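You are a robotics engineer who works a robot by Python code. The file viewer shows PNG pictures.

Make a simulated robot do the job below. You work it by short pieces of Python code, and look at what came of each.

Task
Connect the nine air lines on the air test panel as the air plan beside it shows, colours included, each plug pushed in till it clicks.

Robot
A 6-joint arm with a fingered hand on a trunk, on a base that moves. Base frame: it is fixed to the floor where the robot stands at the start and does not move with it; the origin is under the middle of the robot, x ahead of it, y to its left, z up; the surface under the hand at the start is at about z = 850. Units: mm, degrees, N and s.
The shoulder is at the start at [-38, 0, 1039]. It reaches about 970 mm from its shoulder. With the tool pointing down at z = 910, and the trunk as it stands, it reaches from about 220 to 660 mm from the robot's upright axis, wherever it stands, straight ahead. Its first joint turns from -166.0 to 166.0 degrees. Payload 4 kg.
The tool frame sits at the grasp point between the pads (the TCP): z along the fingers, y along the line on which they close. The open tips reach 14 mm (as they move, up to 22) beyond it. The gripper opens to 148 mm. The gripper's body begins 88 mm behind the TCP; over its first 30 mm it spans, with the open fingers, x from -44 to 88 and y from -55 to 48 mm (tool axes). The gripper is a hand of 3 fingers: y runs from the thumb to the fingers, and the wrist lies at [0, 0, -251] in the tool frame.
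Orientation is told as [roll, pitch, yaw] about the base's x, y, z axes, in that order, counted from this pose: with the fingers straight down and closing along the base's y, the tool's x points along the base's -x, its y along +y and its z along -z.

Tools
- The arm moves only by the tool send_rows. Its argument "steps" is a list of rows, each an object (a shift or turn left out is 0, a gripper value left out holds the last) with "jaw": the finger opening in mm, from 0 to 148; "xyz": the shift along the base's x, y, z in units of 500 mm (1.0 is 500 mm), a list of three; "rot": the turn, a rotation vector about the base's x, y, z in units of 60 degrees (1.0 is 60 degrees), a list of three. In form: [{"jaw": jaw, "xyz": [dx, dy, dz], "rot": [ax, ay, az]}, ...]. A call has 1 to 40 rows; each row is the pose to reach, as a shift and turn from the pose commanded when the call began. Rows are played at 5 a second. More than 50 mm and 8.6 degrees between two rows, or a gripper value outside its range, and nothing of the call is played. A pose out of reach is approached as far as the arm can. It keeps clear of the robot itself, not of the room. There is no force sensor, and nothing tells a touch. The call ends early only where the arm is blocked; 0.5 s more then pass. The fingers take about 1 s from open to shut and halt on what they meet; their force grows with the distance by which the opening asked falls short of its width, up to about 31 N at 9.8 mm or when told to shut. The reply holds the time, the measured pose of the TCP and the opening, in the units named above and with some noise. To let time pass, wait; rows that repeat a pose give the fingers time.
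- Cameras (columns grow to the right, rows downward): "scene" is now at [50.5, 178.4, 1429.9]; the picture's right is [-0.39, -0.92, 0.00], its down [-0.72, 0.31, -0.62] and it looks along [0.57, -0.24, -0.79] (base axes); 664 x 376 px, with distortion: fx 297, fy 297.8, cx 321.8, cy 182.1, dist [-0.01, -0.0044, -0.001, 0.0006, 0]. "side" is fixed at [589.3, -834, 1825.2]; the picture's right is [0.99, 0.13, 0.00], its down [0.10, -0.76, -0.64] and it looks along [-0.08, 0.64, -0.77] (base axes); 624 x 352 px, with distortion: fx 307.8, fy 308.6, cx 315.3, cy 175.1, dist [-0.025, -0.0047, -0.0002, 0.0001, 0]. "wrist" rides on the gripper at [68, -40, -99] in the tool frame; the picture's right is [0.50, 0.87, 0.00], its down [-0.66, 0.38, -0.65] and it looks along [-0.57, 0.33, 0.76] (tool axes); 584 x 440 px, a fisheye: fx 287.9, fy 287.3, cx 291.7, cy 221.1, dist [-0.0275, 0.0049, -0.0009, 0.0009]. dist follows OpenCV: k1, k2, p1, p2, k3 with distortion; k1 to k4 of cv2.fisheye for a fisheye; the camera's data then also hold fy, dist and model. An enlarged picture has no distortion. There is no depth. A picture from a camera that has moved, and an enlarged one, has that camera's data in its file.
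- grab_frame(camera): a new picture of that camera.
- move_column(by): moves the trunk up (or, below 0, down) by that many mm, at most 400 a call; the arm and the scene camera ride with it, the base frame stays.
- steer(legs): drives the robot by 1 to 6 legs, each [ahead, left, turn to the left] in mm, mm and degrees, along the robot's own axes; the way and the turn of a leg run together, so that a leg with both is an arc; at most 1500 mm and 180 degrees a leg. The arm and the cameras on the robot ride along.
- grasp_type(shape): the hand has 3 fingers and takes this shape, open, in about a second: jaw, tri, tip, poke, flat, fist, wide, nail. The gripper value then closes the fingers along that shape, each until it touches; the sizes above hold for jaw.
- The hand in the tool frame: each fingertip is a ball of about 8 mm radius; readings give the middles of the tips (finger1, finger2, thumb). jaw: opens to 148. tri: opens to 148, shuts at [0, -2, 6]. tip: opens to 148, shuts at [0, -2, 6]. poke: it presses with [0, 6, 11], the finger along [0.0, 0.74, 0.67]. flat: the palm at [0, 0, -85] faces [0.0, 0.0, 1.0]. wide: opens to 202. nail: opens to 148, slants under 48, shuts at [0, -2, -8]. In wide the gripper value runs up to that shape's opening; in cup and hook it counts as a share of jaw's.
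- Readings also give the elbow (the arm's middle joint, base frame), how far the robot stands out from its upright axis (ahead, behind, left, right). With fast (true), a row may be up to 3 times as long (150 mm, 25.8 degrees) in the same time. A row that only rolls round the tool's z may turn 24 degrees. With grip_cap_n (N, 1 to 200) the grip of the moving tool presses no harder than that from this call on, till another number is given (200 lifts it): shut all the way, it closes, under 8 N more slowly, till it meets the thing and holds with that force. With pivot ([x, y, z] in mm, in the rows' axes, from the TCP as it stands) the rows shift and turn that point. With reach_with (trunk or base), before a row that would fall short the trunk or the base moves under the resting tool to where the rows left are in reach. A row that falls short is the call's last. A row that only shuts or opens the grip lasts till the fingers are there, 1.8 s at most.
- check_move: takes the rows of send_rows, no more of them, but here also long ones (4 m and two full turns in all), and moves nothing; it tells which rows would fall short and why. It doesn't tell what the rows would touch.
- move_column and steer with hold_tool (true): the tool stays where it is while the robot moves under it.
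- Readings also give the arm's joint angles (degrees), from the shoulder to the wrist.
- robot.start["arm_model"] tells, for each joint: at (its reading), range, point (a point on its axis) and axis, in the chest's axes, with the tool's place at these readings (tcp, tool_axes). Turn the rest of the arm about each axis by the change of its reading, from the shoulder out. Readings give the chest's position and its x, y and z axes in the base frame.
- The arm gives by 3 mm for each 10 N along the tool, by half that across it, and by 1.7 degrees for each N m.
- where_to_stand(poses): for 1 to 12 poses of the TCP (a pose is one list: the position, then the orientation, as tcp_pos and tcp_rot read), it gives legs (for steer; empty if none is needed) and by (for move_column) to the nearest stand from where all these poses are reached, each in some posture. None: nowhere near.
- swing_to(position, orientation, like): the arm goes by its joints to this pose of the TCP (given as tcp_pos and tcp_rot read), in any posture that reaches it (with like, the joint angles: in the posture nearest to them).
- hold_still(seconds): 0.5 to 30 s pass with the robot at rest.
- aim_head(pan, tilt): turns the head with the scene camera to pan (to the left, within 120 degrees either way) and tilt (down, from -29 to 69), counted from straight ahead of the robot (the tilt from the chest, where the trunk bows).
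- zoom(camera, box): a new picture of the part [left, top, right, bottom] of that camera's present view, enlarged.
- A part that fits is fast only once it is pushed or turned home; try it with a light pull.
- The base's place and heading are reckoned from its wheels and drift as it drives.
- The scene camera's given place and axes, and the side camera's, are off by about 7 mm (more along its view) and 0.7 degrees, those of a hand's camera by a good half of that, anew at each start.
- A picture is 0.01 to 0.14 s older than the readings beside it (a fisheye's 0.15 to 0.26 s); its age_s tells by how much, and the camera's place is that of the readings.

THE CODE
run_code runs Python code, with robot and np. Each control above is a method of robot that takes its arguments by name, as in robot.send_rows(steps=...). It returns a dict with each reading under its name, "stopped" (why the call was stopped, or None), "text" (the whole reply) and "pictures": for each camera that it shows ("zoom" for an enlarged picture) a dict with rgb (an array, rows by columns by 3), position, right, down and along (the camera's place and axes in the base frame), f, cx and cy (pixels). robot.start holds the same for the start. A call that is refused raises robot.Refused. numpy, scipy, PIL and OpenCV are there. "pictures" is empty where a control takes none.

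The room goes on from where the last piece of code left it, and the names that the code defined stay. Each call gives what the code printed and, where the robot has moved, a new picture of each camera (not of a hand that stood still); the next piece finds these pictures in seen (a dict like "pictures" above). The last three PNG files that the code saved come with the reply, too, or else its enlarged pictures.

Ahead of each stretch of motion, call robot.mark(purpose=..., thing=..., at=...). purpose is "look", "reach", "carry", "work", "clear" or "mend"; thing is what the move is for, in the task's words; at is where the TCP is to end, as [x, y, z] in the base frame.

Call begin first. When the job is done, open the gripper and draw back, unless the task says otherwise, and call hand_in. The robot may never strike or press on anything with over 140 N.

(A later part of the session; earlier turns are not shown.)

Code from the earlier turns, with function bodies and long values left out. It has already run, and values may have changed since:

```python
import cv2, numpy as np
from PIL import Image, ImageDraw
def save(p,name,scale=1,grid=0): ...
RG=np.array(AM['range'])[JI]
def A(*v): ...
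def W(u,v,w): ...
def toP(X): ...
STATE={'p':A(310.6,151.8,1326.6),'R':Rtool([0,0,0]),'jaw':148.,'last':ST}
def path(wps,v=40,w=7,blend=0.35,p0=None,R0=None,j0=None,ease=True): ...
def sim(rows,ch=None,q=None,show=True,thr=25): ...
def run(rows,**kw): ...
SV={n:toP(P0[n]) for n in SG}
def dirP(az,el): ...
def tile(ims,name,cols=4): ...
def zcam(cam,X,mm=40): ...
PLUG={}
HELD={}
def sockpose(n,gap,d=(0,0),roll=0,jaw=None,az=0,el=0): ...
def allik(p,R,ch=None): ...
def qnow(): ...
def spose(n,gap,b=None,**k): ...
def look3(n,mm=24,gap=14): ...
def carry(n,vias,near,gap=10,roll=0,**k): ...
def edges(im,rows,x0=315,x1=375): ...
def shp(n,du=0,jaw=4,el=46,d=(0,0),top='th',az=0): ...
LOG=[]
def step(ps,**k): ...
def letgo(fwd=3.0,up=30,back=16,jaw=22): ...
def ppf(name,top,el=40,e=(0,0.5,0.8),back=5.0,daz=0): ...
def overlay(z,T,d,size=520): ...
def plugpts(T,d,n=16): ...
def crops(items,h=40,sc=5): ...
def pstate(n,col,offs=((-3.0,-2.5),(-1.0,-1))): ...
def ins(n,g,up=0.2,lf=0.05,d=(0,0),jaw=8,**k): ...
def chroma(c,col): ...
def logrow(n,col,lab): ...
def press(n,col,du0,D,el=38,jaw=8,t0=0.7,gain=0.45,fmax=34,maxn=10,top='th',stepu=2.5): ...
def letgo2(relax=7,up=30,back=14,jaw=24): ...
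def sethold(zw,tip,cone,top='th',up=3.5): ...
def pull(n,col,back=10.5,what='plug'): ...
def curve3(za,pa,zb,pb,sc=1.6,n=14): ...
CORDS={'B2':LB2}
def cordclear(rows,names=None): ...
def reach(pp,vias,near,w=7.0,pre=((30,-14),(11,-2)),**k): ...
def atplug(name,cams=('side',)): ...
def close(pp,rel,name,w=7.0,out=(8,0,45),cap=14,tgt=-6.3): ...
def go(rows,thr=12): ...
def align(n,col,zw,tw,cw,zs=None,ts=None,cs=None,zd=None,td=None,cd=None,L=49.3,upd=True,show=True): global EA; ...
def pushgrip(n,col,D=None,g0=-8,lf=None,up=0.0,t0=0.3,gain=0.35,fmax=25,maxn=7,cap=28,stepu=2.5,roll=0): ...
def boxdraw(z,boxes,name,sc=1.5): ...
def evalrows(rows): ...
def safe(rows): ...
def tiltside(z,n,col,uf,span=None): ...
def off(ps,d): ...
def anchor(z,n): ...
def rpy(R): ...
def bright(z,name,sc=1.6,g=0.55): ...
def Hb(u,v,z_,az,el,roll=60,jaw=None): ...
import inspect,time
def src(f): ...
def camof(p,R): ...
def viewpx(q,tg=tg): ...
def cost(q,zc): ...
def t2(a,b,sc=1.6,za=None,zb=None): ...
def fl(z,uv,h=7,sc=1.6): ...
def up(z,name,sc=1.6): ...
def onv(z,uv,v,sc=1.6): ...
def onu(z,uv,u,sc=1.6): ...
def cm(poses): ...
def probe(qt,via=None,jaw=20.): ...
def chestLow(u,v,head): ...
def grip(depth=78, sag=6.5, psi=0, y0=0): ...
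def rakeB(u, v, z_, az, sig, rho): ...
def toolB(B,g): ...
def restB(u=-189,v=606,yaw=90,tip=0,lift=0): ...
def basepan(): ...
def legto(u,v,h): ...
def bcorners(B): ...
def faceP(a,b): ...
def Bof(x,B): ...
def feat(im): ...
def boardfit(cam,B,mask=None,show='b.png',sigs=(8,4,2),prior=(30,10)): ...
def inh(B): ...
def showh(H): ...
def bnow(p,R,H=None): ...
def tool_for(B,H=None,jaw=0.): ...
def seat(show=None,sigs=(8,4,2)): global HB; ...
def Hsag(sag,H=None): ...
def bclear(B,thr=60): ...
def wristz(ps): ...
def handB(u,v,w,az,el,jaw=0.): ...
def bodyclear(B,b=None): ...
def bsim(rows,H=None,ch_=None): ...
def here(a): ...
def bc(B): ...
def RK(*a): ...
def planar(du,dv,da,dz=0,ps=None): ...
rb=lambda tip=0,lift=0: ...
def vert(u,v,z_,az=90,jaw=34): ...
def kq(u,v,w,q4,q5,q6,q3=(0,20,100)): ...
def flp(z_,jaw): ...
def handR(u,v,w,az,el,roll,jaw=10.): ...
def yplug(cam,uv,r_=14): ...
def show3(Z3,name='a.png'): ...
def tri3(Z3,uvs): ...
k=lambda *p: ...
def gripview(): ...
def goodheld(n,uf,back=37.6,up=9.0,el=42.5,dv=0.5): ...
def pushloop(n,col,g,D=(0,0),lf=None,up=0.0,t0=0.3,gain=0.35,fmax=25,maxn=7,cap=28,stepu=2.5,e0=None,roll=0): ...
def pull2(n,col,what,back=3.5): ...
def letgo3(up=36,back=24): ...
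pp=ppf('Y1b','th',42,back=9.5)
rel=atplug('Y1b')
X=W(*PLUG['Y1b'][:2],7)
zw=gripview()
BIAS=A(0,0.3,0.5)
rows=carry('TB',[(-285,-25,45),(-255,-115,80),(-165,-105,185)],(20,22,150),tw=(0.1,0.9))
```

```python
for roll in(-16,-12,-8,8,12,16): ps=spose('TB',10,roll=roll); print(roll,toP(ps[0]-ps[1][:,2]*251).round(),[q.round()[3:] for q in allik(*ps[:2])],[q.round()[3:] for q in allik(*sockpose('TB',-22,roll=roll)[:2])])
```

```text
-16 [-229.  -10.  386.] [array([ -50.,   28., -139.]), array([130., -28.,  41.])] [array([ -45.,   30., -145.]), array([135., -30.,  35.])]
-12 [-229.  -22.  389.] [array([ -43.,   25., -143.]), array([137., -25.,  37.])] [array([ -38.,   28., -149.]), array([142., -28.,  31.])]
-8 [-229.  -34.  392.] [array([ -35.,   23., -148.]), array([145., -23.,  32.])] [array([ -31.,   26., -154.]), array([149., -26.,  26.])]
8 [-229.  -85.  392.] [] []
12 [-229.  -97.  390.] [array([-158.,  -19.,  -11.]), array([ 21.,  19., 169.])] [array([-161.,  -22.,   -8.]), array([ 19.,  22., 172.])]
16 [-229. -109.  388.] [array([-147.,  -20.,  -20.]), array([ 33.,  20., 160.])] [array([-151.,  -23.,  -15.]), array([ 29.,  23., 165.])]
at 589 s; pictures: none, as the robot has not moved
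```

```python
ROLL=-10
rows=carry('TB',[(-285,-25,45),(-255,-110,80),(-165,-100,185)],(141,-24,34),tw=(0.1,0.9),roll=ROLL); print(); cordclear(rows); print(evalrows(rows)); safe(rows)
go(rows); print(STATE['last']['fingertips']); time.sleep(0.3); zw,zs,zd=look3('TB'); save(zw,'a.png'); save(zs,'b.png'); save(zd,'c.png')
```

```text
19 rows; ik err 0.0 max dq 8 limit margin 23 min|q5| 23 q [ -8.9  17.5  86.9 140.6 -24.1  34.5] [(18, 'tip-table', 0), (23, 'finger-table', 0)]
every row is in reach
[[-39.  30. 105. 115. -65. 138.]
 [-14.  10. 112. 128. -41.  82.]
 [ -9.  13.  93. 137. -23.  38.]]
[-242.   24.   28.] [-261.  -33.   32.] [-260.  -86.   40.] [-237. -134.   59.] [-204. -130.   94.] [-162. -120.  143.] [-119. -105.  181.] [-70. -79. 208.] [-26. -62. 215.] [-10. -62. 213.] 
cords {'B2': (21, 'finger', 0), 'B3': (84, 'finger', 0), 'Y2': (13, 'finger', 0)}
(np.float64(6.4), 26, 13, 23)
t 593.4 stopped None tcp [572.6, -47.2, 1070.6] [-46.5, 10.7, 93.4] err [ 0.3  0.8 -1.8] [-0.2  0.   0.3] open 15.8
[[11.1, 2.4, 4.1], [-9.9, 1.7, 3.2], [-0.1, -6.4, 0.9]]
at 593 s; pictures: scene, wrist, side, a.png, b.png, c.png
```

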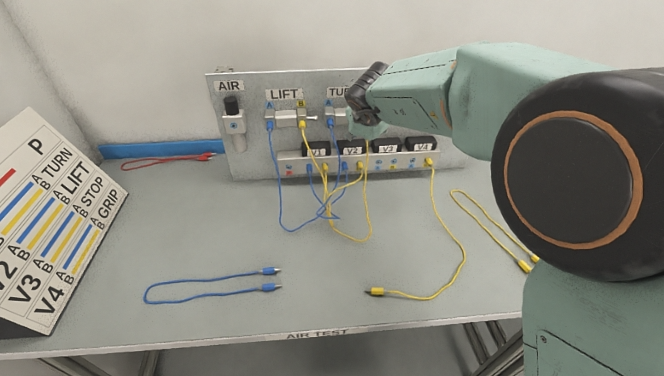

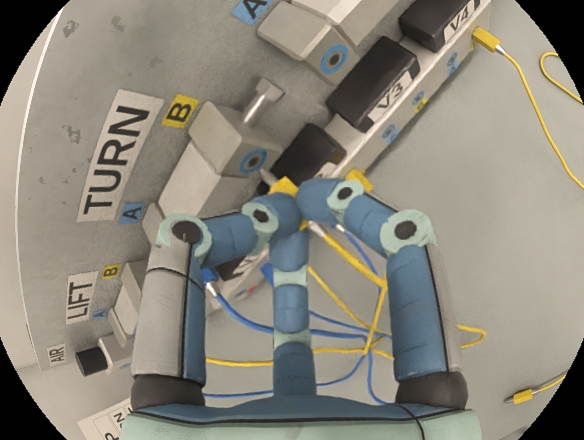

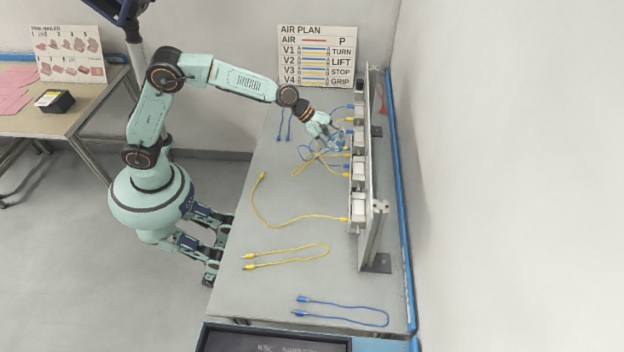

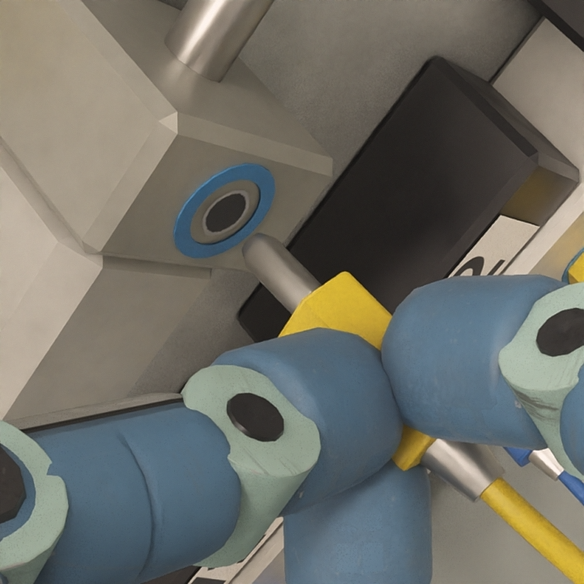

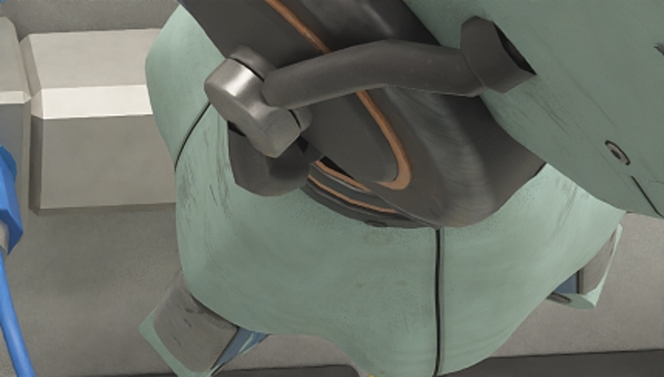

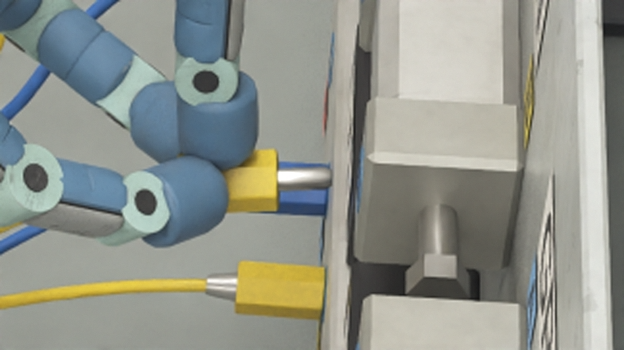

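```python
x=align('TB','y',zw,(253,243),(489,486),None,None,None,zd,(331,176),None); print(EA)
```

```text
wrist ring shift [1.3 0.1 0.9] dia 17.3
side tilt -5.4 q 1.0
tip rel. socket [-7.4 -0.3  0.4] az 1.8 el -5.6; side shift 0.9 0.3 wrist range 1.5 res 3.0 | model [-8.8 -1.3 -2.7] 0.2 0.1
[ 0.3  0.8 -1.8]
at 593 s; pictures: al.png
```

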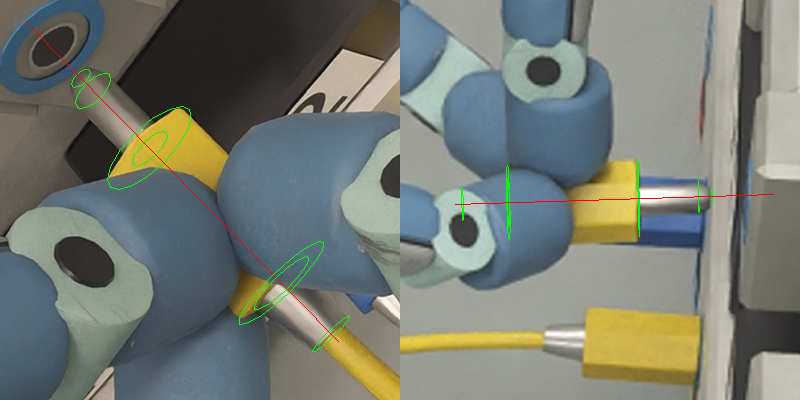

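```python
robot.mark(purpose='work',thing='yellow air line into TURN B',at=sockpose('TB',-14.5,roll=ROLL)[0].tolist())
rows=path([sockpose('TB',4.5,jaw=8,roll=ROLL)],v=3.5,w=2.5,ease=False); sim(rows,thr=15); run(rows); time.sleep(0.3); zw,zs,zd=look3('TB'); save(zw,'a.png'); save(zd,'c.png')
```

```text
3 rows; ik err 0.0 max dq 4 limit margin 15 min|q5| 28 q [ -9.7  20.3  78.9 148.8 -34.5  26.2] []
t 594.4 stopped None tcp [576.6, -46.0, 1076.7] [-40.8, 11.3, 92.1] err [0.6 0.1 0.9] [ 0.1  0.  -0.3] open 15.8
at 594 s; pictures: scene, wrist, side, a.png, c.png
```

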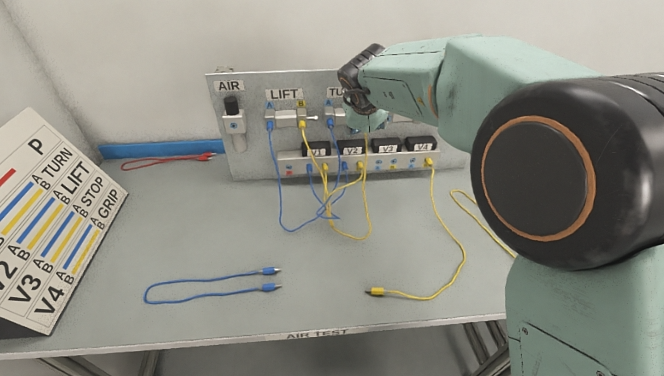

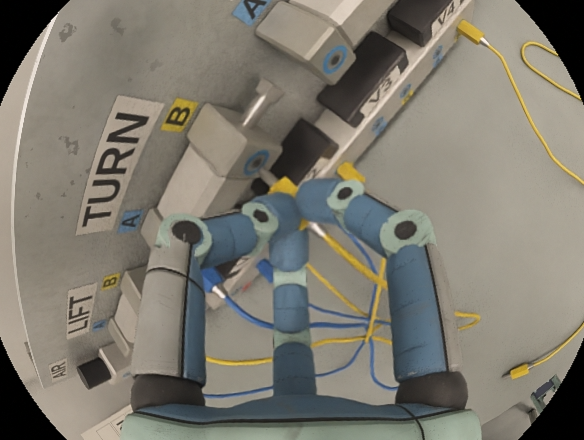

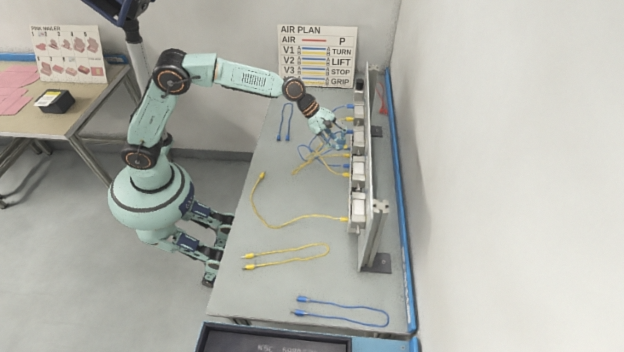

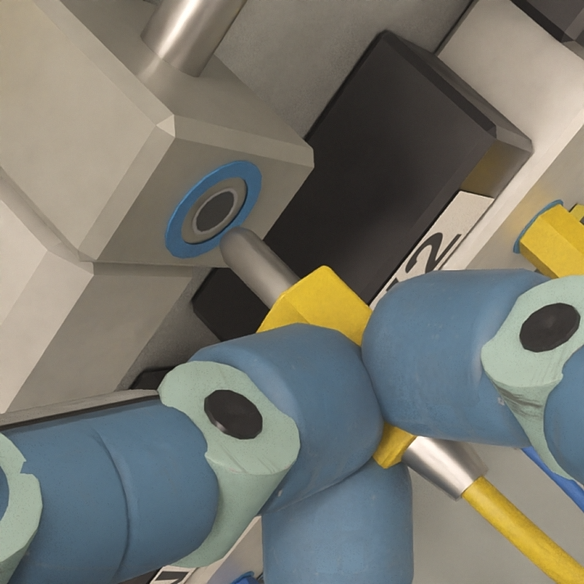

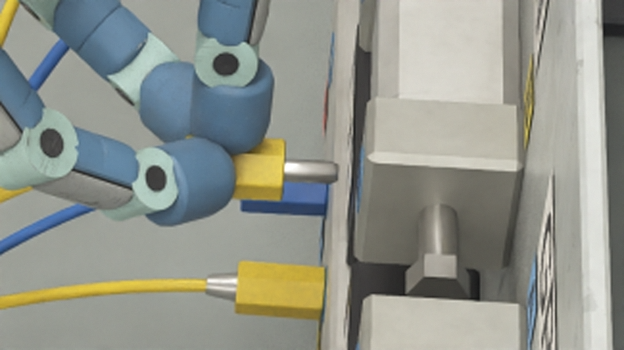

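```python
x=align('TB','y',zw,(230,236),(472,486),None,None,None,zd,(338,172),None); print(EA)
```

```text
wrist ring shift [1.4 0.9 1.2] dia 17.6
side tilt -1.1 q 1.0
tip rel. socket [-5.6  0.6  1.6] az -2.1 el -3.8; side shift 0.6 0.3 wrist range 2.2 res 2.4 | model [-5.5 -1.8  0.1] -0.3 0.0
[0.6 0.1 0.9]
at 594 s; pictures: al.png
```

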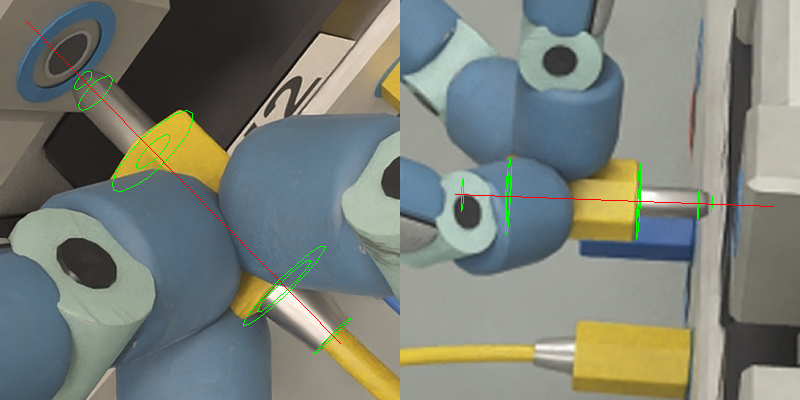

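```python
def setx(n,x):
    HELD['tip']=STATE['R'].T@(W(*(SV[n]+np.array(x[:3])))-STATE['p']); HELD['ax']=STATE['R'].T@dirP(x[3],x[4])
setx('TB',(-5.2,0.0,2.0,-0.8,-1.9)); LF=0.0; ET=A(0,0.2,0.6)
rows=path([sockpose('TB',1.5,jaw=8,roll=ROLL),sockpose('TB',-8,jaw=8,roll=ROLL)],v=3.5,blend=0.2); s=sim(rows,thr=0); print(sim([sockpose('TB',-24,roll=ROLL)],show=False)['q'])
r=run(rows); z=logrow('TB','y',-8); save(z,'a.png',1.3)
if LOG[-1][3]>-10.5: ok=pushloop('TB','y',-8,roll=ROLL,e0=-0.5); print(ok)
tile([Image.fromarray(l[5]).crop((130,60,430,290)) for l in LOG[-8:]],'b.png',4)
```

```text
5 rows; ik err 0.0 max dq 4 limit margin 8 min|q5| 35 q [ -8.6  23.1  73.3 155.8 -37.4  19.1] []
Traceback (most recent call last):
  File "code16", line 32, in clear
    C,r,nm=spheres(q,ch,jaw); Pp=toP(C); out={}
           ~~~~~~~^^^^^^^^^^
  File "code59", line 5, in spheres
    C,r,nm=_sph(q,ch,jaw); i=nm.index('cam'); t,R,_,_=fk(q,ch); C[i]=t+R@A(70,-40,-106); r[i]=18.5; return C,r,nm
           ~~~~^^^^^^^^^^
  File "code43", line 15, in spheres
    r,rk,rm,zk=fgeom(jaw)
               ~~~~~^^^^^
  File "code52", line 3, in fgeom
    r=8+jaw/2; return r,np.interp(r,[8,18,31,58,70,82],[37,45.5,55,66,68,65]),np.interp(r,[8,31,58,82],[22.5,45,64,77]),np.interp(r,[8,31,82],[-41.5,-44,-49.5])
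        ~~~^~
TypeError: unsupported operand type(s) for /: 'NoneType' and 'int'
at 594 s; pictures: none, as the robot has not moved
```

```python
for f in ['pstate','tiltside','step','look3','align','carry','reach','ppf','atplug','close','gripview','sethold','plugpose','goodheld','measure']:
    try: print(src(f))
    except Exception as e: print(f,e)
print(ROLL,LF,ET,BIAS,HELD,STATE['jaw'])
for roll in (-10,-14,-18):
    rows=path([sockpose('TB',1.5,jaw=8,roll=roll),sockpose('TB',-8,jaw=8,roll=roll),sockpose('TB',-24,jaw=8,roll=roll)],v=3.5,blend=0.2); sim(rows)
```

```text
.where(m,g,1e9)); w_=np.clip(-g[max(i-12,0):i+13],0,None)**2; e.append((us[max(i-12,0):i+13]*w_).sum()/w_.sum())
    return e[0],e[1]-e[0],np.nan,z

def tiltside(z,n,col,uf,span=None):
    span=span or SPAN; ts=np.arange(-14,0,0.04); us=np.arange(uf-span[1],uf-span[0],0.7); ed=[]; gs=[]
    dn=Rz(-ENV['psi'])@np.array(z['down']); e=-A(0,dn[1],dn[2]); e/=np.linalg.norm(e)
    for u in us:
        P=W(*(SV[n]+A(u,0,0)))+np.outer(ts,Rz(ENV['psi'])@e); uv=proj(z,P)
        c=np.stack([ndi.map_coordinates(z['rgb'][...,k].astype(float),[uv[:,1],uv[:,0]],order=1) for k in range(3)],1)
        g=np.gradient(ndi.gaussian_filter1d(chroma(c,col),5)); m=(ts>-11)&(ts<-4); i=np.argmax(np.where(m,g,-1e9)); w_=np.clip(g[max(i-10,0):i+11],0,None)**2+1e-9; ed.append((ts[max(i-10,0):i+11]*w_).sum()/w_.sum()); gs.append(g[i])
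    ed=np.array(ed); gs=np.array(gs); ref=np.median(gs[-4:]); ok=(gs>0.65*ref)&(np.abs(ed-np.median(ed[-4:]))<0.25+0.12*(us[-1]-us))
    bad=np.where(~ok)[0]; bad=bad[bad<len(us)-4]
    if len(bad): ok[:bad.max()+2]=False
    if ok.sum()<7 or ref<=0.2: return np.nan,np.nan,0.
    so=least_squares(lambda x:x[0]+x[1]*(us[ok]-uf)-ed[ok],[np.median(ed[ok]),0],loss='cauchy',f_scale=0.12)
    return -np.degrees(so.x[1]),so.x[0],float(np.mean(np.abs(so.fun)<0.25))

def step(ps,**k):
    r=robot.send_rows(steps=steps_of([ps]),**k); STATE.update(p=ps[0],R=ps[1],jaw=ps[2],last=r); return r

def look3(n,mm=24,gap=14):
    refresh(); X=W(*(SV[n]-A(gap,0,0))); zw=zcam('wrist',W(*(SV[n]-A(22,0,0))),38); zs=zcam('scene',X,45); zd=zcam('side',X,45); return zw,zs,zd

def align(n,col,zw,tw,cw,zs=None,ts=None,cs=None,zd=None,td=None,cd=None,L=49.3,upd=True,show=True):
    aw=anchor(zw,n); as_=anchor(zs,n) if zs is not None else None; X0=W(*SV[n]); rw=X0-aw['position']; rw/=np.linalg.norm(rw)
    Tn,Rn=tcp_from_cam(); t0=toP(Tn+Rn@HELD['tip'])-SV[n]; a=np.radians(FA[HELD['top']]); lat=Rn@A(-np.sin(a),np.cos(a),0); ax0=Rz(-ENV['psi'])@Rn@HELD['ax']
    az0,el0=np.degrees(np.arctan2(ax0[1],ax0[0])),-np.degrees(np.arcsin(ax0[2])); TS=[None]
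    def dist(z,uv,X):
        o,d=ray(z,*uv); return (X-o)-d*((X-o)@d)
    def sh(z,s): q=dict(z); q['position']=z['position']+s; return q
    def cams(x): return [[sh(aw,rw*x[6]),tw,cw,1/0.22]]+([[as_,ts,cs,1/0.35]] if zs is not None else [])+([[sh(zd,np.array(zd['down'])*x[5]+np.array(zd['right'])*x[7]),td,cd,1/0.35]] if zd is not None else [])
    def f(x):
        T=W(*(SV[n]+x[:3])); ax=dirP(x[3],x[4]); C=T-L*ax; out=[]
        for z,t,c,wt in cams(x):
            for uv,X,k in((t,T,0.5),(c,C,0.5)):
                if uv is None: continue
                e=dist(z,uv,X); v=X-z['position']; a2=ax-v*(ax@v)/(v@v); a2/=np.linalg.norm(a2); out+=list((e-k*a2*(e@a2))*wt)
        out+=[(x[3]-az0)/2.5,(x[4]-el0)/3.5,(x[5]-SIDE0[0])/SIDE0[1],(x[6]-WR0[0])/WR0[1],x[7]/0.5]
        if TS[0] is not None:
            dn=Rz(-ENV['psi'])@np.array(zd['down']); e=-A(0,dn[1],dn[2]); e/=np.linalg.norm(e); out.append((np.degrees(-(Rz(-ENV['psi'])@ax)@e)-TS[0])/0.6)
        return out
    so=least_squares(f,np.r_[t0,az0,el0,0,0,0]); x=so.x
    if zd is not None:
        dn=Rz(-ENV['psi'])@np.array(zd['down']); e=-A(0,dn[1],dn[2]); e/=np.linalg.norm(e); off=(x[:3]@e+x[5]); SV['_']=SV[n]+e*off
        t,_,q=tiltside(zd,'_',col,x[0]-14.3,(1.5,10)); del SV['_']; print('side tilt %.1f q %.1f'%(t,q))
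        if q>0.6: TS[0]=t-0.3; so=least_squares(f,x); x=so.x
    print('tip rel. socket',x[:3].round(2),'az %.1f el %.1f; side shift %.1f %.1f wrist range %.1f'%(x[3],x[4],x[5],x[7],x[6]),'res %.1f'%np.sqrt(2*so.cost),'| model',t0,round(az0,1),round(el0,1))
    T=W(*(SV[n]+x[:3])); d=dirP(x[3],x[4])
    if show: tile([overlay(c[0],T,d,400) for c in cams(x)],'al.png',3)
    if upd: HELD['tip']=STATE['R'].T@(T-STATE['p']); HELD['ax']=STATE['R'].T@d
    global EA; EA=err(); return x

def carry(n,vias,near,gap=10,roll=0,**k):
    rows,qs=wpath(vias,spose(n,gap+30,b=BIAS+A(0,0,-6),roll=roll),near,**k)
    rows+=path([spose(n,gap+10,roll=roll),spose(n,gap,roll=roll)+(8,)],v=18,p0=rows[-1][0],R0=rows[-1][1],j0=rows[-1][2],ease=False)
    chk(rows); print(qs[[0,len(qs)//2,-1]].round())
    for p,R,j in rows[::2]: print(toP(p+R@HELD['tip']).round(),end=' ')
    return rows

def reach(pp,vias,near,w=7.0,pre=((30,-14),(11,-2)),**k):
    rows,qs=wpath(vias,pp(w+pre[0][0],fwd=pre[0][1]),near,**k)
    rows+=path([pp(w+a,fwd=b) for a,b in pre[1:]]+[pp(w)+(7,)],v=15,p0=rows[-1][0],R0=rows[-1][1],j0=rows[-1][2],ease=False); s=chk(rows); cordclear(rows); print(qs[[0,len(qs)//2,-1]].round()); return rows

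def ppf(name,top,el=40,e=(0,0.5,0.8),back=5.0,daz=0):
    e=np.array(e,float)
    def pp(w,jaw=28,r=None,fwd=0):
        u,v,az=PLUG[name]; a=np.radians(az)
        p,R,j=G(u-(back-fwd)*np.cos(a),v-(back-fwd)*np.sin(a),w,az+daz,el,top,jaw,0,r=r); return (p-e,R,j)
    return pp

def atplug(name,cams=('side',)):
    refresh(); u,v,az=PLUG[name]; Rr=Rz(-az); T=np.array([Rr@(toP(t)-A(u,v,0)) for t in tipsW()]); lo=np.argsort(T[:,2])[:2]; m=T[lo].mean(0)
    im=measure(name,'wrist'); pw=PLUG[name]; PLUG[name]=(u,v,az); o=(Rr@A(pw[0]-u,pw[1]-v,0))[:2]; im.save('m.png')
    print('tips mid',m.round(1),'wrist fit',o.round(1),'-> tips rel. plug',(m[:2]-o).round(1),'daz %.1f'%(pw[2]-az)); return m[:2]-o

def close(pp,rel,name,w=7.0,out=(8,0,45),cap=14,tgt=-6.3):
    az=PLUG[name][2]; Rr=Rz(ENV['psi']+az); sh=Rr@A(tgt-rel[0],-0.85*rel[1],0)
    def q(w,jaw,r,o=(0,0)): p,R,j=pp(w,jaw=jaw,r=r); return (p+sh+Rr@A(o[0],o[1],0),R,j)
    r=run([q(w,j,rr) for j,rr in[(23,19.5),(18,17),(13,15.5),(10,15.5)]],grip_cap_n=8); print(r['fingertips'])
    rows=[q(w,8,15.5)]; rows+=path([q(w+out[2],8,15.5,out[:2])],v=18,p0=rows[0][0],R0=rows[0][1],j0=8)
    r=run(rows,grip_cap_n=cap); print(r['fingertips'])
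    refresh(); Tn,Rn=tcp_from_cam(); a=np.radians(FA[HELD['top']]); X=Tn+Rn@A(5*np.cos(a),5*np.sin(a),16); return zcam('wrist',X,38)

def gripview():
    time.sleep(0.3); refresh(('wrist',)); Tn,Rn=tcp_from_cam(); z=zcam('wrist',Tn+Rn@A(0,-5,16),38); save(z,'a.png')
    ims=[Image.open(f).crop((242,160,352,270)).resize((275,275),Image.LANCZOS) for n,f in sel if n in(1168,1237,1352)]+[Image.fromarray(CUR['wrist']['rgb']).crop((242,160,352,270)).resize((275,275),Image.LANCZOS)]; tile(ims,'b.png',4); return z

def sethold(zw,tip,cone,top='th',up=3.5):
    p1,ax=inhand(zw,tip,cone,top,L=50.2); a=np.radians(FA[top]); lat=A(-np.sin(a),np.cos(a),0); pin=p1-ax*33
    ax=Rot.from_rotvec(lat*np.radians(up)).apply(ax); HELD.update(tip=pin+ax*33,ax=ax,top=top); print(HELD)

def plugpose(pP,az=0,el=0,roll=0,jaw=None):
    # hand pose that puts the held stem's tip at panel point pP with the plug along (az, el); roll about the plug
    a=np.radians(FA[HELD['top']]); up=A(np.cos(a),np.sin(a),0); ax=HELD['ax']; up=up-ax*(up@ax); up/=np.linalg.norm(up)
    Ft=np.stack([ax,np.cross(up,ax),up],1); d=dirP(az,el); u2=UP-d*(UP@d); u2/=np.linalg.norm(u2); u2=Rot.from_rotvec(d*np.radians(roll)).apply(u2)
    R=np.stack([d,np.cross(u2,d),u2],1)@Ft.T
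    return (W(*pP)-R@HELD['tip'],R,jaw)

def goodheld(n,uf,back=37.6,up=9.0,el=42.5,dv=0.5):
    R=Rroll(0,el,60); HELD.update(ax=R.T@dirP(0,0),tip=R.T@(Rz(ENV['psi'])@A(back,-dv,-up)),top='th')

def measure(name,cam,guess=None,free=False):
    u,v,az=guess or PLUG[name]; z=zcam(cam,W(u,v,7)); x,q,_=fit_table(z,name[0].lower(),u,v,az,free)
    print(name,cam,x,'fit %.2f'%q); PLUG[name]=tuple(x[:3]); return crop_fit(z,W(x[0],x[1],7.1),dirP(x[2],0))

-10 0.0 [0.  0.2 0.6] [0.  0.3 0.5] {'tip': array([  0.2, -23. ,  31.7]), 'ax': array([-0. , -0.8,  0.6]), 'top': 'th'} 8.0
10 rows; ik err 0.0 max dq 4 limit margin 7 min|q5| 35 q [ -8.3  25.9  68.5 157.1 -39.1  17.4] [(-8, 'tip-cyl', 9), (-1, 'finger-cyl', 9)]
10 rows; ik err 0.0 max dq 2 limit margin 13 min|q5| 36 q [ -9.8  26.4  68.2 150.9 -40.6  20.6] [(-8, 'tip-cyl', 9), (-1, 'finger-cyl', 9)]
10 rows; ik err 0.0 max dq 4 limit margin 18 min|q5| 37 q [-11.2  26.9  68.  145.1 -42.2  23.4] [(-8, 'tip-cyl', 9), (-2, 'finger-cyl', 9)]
at 594 s; pictures: none, as the robot has not moved
```

```python
ROLL=-12
robot.mark(purpose='work',thing='push the yellow plug into TURN B',at=sockpose('TB',-15,roll=ROLL)[0].tolist())
rows=path([sockpose('TB',1.5,jaw=8,roll=ROLL),sockpose('TB',-8,jaw=8,roll=ROLL)],v=3.5,blend=0.2); sim(rows)
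run(rows); z=logrow('TB','y',-8); save(z,'a.png')
```

```text
5 rows; ik err 0.0 max dq 3 limit margin 11 min|q5| 36 q [ -9.3  23.3  73.1 152.6 -38.2  20.9] [(8, 'tip-cyl', 4), (9, 'finger-cyl', 4)]
t 595.7 stopped None tcp [587.3, -45.2, 1074.3] [-38.8, 12.1, 93.5] err [-2.2  0.5 -0.8] [-0.   0.1 -0.1] open 16.1
    -8 cmd [-29.8   2.4  10. ] err [-2.2  0.6 -0.8] hex  -9.56 ( 0.1) rear-up   0.1 deg (edge -7.4 q 1.0) [ 3.   3.5 -5.3]
at 596 s; pictures: scene, wrist, side, a.png
```

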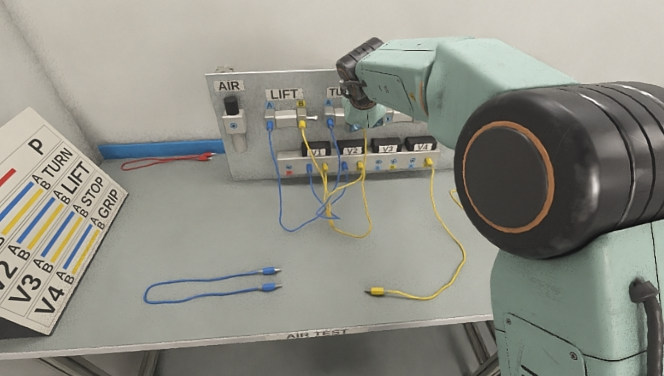

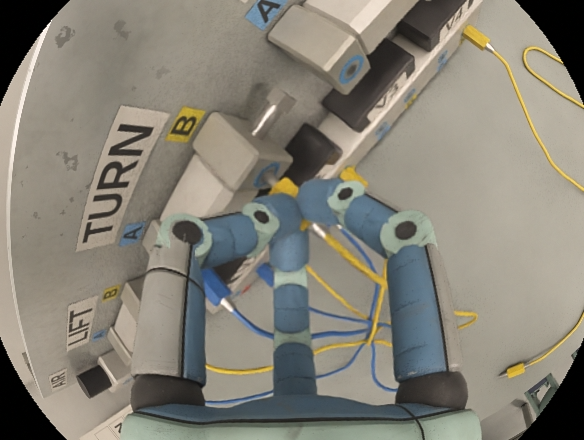

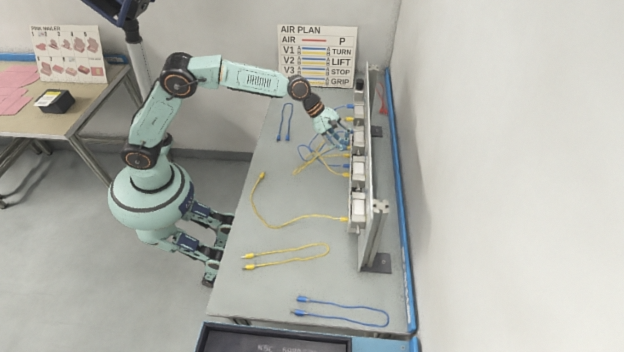

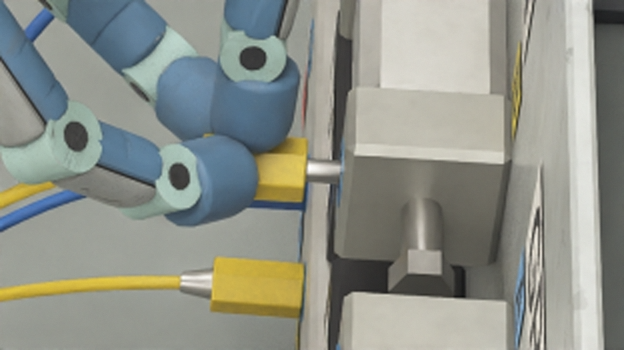

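```python
ok=pushloop('TB','y',-8,roll=ROLL,e0=-0.5); print(ok); save(dict(rgb=LOG[-1][5]),'a.png')
```

```text
-10.5 cmd [-27.3   2.4  10.1] err [-2.   0.   0.7] hex  -7.61 ( 0.2) rear-up  -0.9 deg (edge -7.3 q 1.0) [ 3.   2.5 -2.1]
 -13.0 cmd [-24.8   2.4  10.5] err [-1.9 -0.8 -0. ] hex  -7.04 ( 0.2) rear-up  -1.4 deg (edge -7.7 q 1.0) [ 3.   2.5 -0.3]
 -15.5 cmd [-22.3   2.4  11.1] err [-3.1  0.7  0.2] hex  -6.35 ( 0.2) rear-up   0.3 deg (edge -7.3 q 1.0) [ 3.   2.5 -0.3]
 -18.0 cmd [-19.8   2.4  11.1] err [-4.2  1.5  0.1] hex  -5.59 ( 0.2) rear-up  -1.1 deg (edge -7.3 q 1.0) [3.6 2.5 1.8]
 -20.5 cmd [-17.3   2.4  11.6] err [-4.9 -1.1 -0. ] hex  -2.43 ( 0.2) rear-up  -0.1 deg (edge -7.2 q 1.0) [3.6 3.8 1.8]
 -23.0 cmd [-14.8   2.4  11.7] err [-5.6 -0.2  0.3] hex  -1.19 ( 0.2) rear-up   0.5 deg (edge -7.2 q 1.0) [3.6 3.8 1.8]
True
at 599 s; pictures: scene, wrist, side, a.png
```

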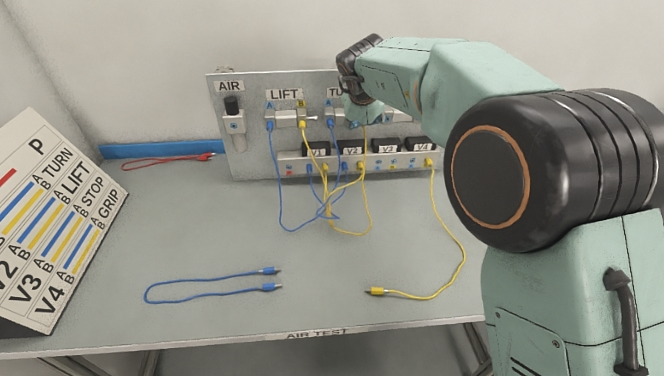

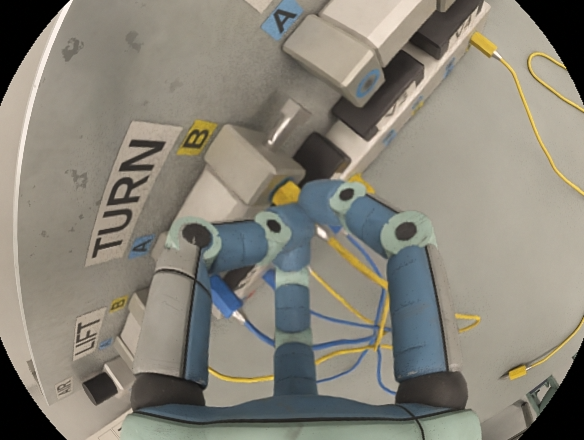

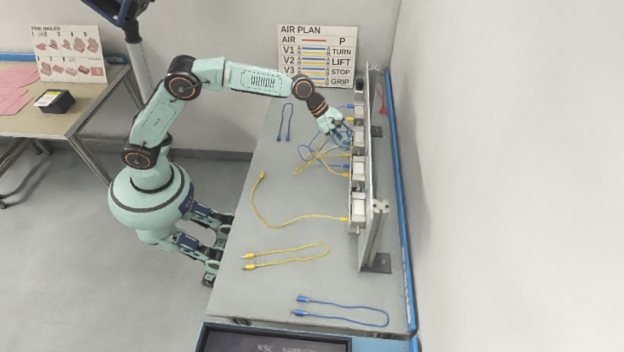

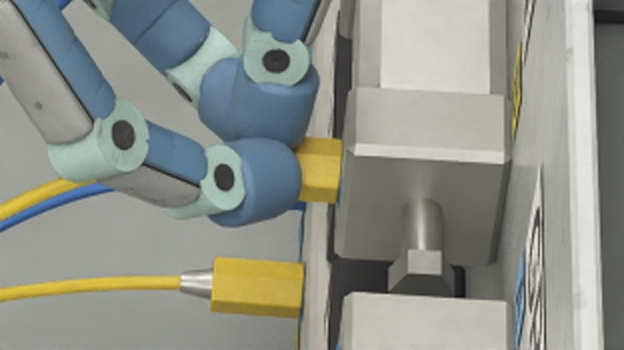

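```python
z=pull2('TB','y','the yellow plug in TURN B'); save(z,'a.png')
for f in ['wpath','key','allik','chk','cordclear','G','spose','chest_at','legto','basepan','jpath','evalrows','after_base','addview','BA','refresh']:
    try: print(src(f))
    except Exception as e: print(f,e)
print(PLUG,CORDS.keys())
```

```text
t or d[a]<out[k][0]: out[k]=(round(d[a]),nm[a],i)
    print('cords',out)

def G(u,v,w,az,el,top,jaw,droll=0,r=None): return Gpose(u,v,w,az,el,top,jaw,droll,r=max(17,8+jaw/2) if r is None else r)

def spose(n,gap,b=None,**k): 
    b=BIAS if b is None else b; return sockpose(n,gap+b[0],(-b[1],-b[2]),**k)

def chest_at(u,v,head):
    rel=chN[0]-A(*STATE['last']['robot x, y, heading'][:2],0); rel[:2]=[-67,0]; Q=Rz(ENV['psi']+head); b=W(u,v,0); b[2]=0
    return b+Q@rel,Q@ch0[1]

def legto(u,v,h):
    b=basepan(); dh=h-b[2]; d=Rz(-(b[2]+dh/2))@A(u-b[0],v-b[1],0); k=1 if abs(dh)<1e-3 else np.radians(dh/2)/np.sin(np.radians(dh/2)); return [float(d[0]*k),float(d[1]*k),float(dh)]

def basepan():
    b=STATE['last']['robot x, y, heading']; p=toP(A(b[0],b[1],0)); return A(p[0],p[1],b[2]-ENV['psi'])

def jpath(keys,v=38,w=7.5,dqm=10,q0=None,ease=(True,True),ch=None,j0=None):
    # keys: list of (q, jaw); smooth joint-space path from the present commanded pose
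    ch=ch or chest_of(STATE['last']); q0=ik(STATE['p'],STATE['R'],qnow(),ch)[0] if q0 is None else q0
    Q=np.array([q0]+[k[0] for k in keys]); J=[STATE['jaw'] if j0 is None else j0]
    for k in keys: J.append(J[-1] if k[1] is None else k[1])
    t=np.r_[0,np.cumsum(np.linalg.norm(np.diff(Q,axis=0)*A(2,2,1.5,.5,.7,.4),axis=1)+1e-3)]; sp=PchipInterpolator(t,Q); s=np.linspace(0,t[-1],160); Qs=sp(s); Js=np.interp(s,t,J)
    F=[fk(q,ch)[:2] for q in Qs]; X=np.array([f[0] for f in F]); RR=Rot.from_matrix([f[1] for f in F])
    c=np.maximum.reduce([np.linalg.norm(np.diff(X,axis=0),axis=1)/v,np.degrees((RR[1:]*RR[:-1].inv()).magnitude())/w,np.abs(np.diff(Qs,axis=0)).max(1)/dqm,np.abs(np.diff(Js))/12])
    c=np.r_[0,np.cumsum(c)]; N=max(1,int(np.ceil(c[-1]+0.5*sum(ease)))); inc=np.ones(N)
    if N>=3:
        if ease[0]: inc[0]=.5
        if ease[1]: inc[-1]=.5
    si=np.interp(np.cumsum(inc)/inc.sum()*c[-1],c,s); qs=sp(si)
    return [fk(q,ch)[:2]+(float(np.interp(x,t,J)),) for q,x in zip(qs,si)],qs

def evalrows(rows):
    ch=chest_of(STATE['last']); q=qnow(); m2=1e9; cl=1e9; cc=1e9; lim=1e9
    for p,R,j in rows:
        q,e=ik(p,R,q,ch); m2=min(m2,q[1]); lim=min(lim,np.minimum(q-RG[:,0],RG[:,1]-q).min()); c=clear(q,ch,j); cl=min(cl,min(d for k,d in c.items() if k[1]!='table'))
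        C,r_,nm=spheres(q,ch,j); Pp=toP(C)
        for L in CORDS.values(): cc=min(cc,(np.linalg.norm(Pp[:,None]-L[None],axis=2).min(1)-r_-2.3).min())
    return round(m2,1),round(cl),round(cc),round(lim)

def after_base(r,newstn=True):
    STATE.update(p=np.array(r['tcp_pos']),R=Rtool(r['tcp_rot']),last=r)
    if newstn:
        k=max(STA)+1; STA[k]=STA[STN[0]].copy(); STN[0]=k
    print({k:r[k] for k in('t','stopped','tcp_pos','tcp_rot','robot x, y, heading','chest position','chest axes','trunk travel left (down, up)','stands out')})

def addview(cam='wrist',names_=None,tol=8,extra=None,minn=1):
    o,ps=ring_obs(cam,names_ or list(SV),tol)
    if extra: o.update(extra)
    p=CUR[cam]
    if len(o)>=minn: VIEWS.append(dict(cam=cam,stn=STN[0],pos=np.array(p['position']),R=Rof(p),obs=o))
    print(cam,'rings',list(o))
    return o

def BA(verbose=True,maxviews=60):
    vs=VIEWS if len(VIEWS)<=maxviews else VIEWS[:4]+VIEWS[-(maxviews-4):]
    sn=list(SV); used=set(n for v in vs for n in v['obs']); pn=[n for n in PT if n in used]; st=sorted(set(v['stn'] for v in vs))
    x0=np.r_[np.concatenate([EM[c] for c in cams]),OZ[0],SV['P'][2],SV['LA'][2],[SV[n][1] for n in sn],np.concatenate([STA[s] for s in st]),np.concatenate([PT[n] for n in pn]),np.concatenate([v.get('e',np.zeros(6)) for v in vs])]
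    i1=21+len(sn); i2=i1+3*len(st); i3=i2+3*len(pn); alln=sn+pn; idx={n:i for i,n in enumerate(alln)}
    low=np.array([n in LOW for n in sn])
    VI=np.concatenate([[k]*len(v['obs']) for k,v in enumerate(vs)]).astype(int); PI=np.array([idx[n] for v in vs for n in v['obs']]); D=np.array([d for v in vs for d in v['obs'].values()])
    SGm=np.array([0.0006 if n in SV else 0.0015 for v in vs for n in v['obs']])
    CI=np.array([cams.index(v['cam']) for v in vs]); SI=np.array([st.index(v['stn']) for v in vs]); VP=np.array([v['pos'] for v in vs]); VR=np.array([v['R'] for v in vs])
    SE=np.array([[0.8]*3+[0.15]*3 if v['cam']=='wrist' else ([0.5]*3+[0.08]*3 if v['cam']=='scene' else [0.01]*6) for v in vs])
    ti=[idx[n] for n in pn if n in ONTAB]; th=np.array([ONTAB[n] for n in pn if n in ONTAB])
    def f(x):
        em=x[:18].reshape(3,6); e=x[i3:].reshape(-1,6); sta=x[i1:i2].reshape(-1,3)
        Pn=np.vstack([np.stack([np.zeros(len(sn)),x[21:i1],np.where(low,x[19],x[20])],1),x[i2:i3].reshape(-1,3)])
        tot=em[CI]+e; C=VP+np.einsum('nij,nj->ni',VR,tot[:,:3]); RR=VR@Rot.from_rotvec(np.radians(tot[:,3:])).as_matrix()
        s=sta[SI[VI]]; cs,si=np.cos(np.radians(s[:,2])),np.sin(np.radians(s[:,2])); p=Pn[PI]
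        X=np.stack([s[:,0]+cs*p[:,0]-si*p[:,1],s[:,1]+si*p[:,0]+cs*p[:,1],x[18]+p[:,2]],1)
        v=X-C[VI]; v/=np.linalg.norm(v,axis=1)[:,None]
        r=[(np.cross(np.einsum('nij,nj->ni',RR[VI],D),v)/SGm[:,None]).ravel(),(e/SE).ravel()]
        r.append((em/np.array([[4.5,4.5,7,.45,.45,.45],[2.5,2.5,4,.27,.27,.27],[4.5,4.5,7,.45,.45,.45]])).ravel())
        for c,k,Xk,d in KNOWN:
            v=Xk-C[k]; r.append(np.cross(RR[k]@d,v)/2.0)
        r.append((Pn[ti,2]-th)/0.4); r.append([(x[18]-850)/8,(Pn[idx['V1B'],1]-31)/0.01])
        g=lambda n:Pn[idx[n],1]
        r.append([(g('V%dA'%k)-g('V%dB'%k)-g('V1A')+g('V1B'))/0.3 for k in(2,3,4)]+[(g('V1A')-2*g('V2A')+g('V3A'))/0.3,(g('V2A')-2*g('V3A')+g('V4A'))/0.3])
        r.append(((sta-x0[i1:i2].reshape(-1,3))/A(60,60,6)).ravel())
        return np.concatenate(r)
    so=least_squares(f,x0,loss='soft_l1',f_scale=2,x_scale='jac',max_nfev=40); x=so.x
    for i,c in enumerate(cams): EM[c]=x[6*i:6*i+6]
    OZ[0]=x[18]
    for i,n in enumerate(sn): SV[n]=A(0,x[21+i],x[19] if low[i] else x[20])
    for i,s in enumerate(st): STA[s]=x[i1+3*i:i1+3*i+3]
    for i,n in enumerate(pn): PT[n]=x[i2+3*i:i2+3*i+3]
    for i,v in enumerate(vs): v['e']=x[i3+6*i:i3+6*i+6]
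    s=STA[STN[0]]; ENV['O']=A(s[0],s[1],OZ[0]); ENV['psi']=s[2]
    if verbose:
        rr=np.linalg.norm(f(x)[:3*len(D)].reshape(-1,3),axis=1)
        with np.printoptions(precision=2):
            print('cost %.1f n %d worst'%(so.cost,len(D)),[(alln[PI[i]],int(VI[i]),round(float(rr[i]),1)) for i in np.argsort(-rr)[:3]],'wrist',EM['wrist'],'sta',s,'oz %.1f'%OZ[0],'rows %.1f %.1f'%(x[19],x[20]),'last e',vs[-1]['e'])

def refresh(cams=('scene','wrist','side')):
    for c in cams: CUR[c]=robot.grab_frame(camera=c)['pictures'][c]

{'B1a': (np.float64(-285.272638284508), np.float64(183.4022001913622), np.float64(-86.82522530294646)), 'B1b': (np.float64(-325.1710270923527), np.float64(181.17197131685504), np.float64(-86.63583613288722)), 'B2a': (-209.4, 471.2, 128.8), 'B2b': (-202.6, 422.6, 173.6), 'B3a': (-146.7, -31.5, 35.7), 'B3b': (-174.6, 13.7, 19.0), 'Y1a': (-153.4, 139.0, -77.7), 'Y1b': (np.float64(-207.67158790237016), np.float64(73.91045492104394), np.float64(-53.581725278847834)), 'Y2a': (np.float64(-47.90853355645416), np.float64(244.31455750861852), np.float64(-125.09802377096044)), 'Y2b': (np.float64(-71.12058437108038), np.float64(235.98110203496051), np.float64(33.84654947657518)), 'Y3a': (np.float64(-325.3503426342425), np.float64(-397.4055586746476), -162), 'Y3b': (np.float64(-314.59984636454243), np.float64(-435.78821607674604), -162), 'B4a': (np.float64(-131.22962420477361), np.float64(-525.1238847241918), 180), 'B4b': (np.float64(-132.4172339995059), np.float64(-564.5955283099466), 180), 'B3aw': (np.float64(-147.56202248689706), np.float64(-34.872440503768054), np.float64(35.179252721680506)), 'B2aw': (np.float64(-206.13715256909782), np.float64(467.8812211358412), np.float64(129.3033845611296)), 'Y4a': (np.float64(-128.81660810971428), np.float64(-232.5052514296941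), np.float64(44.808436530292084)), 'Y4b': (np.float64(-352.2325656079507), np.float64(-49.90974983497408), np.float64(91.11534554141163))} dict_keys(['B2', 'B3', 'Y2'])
at 600 s; pictures: scene, wrist, side, a.png
```

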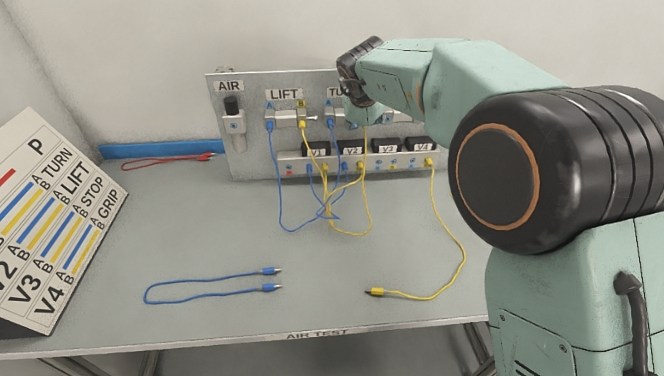

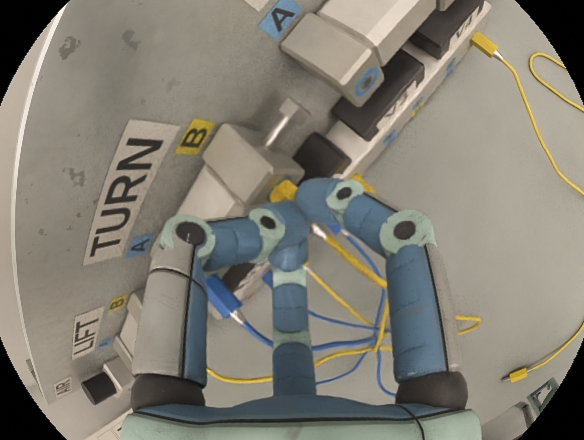

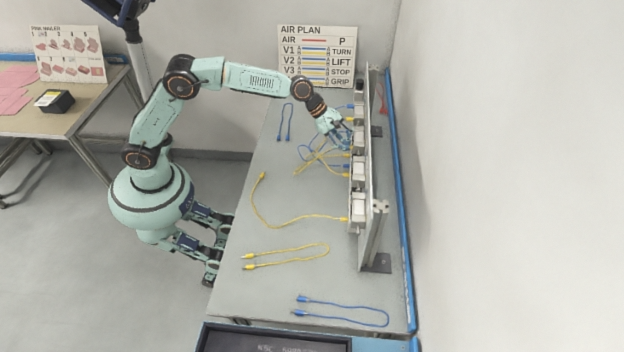

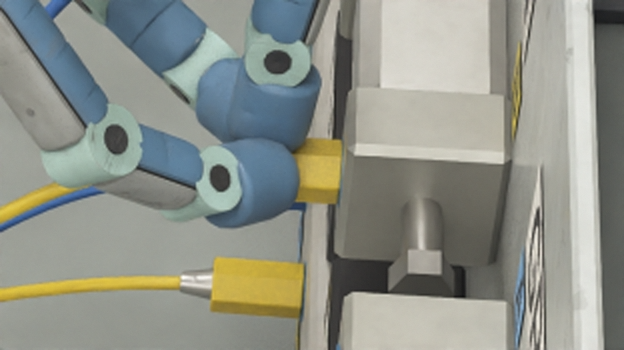

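```python
print(LOG[-1][:5])
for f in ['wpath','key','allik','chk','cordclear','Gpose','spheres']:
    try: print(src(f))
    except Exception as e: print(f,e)
print(RG, qnow(), basepan())
```

```text
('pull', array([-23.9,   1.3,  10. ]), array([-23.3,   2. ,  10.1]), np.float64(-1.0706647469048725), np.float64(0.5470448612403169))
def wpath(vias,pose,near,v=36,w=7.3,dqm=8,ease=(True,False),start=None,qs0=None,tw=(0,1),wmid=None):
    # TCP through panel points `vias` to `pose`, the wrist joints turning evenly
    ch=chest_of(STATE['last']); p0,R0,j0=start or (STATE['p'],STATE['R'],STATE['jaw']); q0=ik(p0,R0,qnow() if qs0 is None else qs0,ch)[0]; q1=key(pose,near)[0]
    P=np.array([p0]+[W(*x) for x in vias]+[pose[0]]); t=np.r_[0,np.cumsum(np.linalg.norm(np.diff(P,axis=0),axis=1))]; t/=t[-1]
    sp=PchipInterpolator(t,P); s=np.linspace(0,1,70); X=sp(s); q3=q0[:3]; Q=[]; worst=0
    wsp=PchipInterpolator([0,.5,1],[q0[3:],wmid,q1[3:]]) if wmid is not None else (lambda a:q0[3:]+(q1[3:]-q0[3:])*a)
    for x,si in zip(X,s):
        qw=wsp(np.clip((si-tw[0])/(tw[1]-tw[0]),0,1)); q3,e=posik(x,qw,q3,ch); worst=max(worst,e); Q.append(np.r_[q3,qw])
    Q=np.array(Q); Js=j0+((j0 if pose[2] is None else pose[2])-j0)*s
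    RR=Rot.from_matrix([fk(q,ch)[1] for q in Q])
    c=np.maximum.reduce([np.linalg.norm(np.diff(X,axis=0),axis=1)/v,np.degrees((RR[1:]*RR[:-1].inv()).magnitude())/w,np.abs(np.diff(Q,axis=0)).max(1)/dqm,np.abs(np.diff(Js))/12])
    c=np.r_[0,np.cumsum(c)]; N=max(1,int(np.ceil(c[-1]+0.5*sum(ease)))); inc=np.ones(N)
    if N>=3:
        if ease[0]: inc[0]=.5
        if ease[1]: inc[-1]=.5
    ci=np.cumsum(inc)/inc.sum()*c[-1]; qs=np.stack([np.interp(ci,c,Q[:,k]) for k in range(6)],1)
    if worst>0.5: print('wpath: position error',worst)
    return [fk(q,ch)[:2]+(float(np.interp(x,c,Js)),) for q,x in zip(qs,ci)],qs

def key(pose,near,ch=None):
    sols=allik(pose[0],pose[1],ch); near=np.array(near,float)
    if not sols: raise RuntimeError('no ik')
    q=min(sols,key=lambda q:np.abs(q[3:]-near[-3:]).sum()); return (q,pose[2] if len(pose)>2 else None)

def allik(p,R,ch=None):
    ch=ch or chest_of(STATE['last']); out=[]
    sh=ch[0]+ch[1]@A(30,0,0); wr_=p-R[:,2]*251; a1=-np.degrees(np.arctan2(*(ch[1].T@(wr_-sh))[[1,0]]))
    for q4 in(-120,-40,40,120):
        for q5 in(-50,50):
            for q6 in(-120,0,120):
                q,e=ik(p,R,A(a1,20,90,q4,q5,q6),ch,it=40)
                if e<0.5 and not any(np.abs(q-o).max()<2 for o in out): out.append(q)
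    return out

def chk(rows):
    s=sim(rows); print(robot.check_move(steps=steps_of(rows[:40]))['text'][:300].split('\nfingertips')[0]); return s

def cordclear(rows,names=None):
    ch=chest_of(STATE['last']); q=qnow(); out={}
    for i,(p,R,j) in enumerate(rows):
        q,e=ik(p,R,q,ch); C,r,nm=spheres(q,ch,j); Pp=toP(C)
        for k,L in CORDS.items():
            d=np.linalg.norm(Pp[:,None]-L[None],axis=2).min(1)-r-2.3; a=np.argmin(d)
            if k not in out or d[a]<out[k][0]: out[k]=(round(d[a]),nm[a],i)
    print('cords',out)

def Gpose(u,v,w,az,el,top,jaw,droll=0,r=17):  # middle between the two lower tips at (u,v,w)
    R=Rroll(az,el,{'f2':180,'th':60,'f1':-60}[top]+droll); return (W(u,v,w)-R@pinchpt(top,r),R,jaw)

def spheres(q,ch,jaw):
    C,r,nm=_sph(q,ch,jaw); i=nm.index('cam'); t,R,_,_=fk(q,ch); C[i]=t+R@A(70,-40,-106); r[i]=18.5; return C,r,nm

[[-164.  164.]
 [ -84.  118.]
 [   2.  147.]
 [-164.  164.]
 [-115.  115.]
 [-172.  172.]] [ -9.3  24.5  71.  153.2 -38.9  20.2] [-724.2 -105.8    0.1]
at 600 s; pictures: none, as the robot has not moved
```

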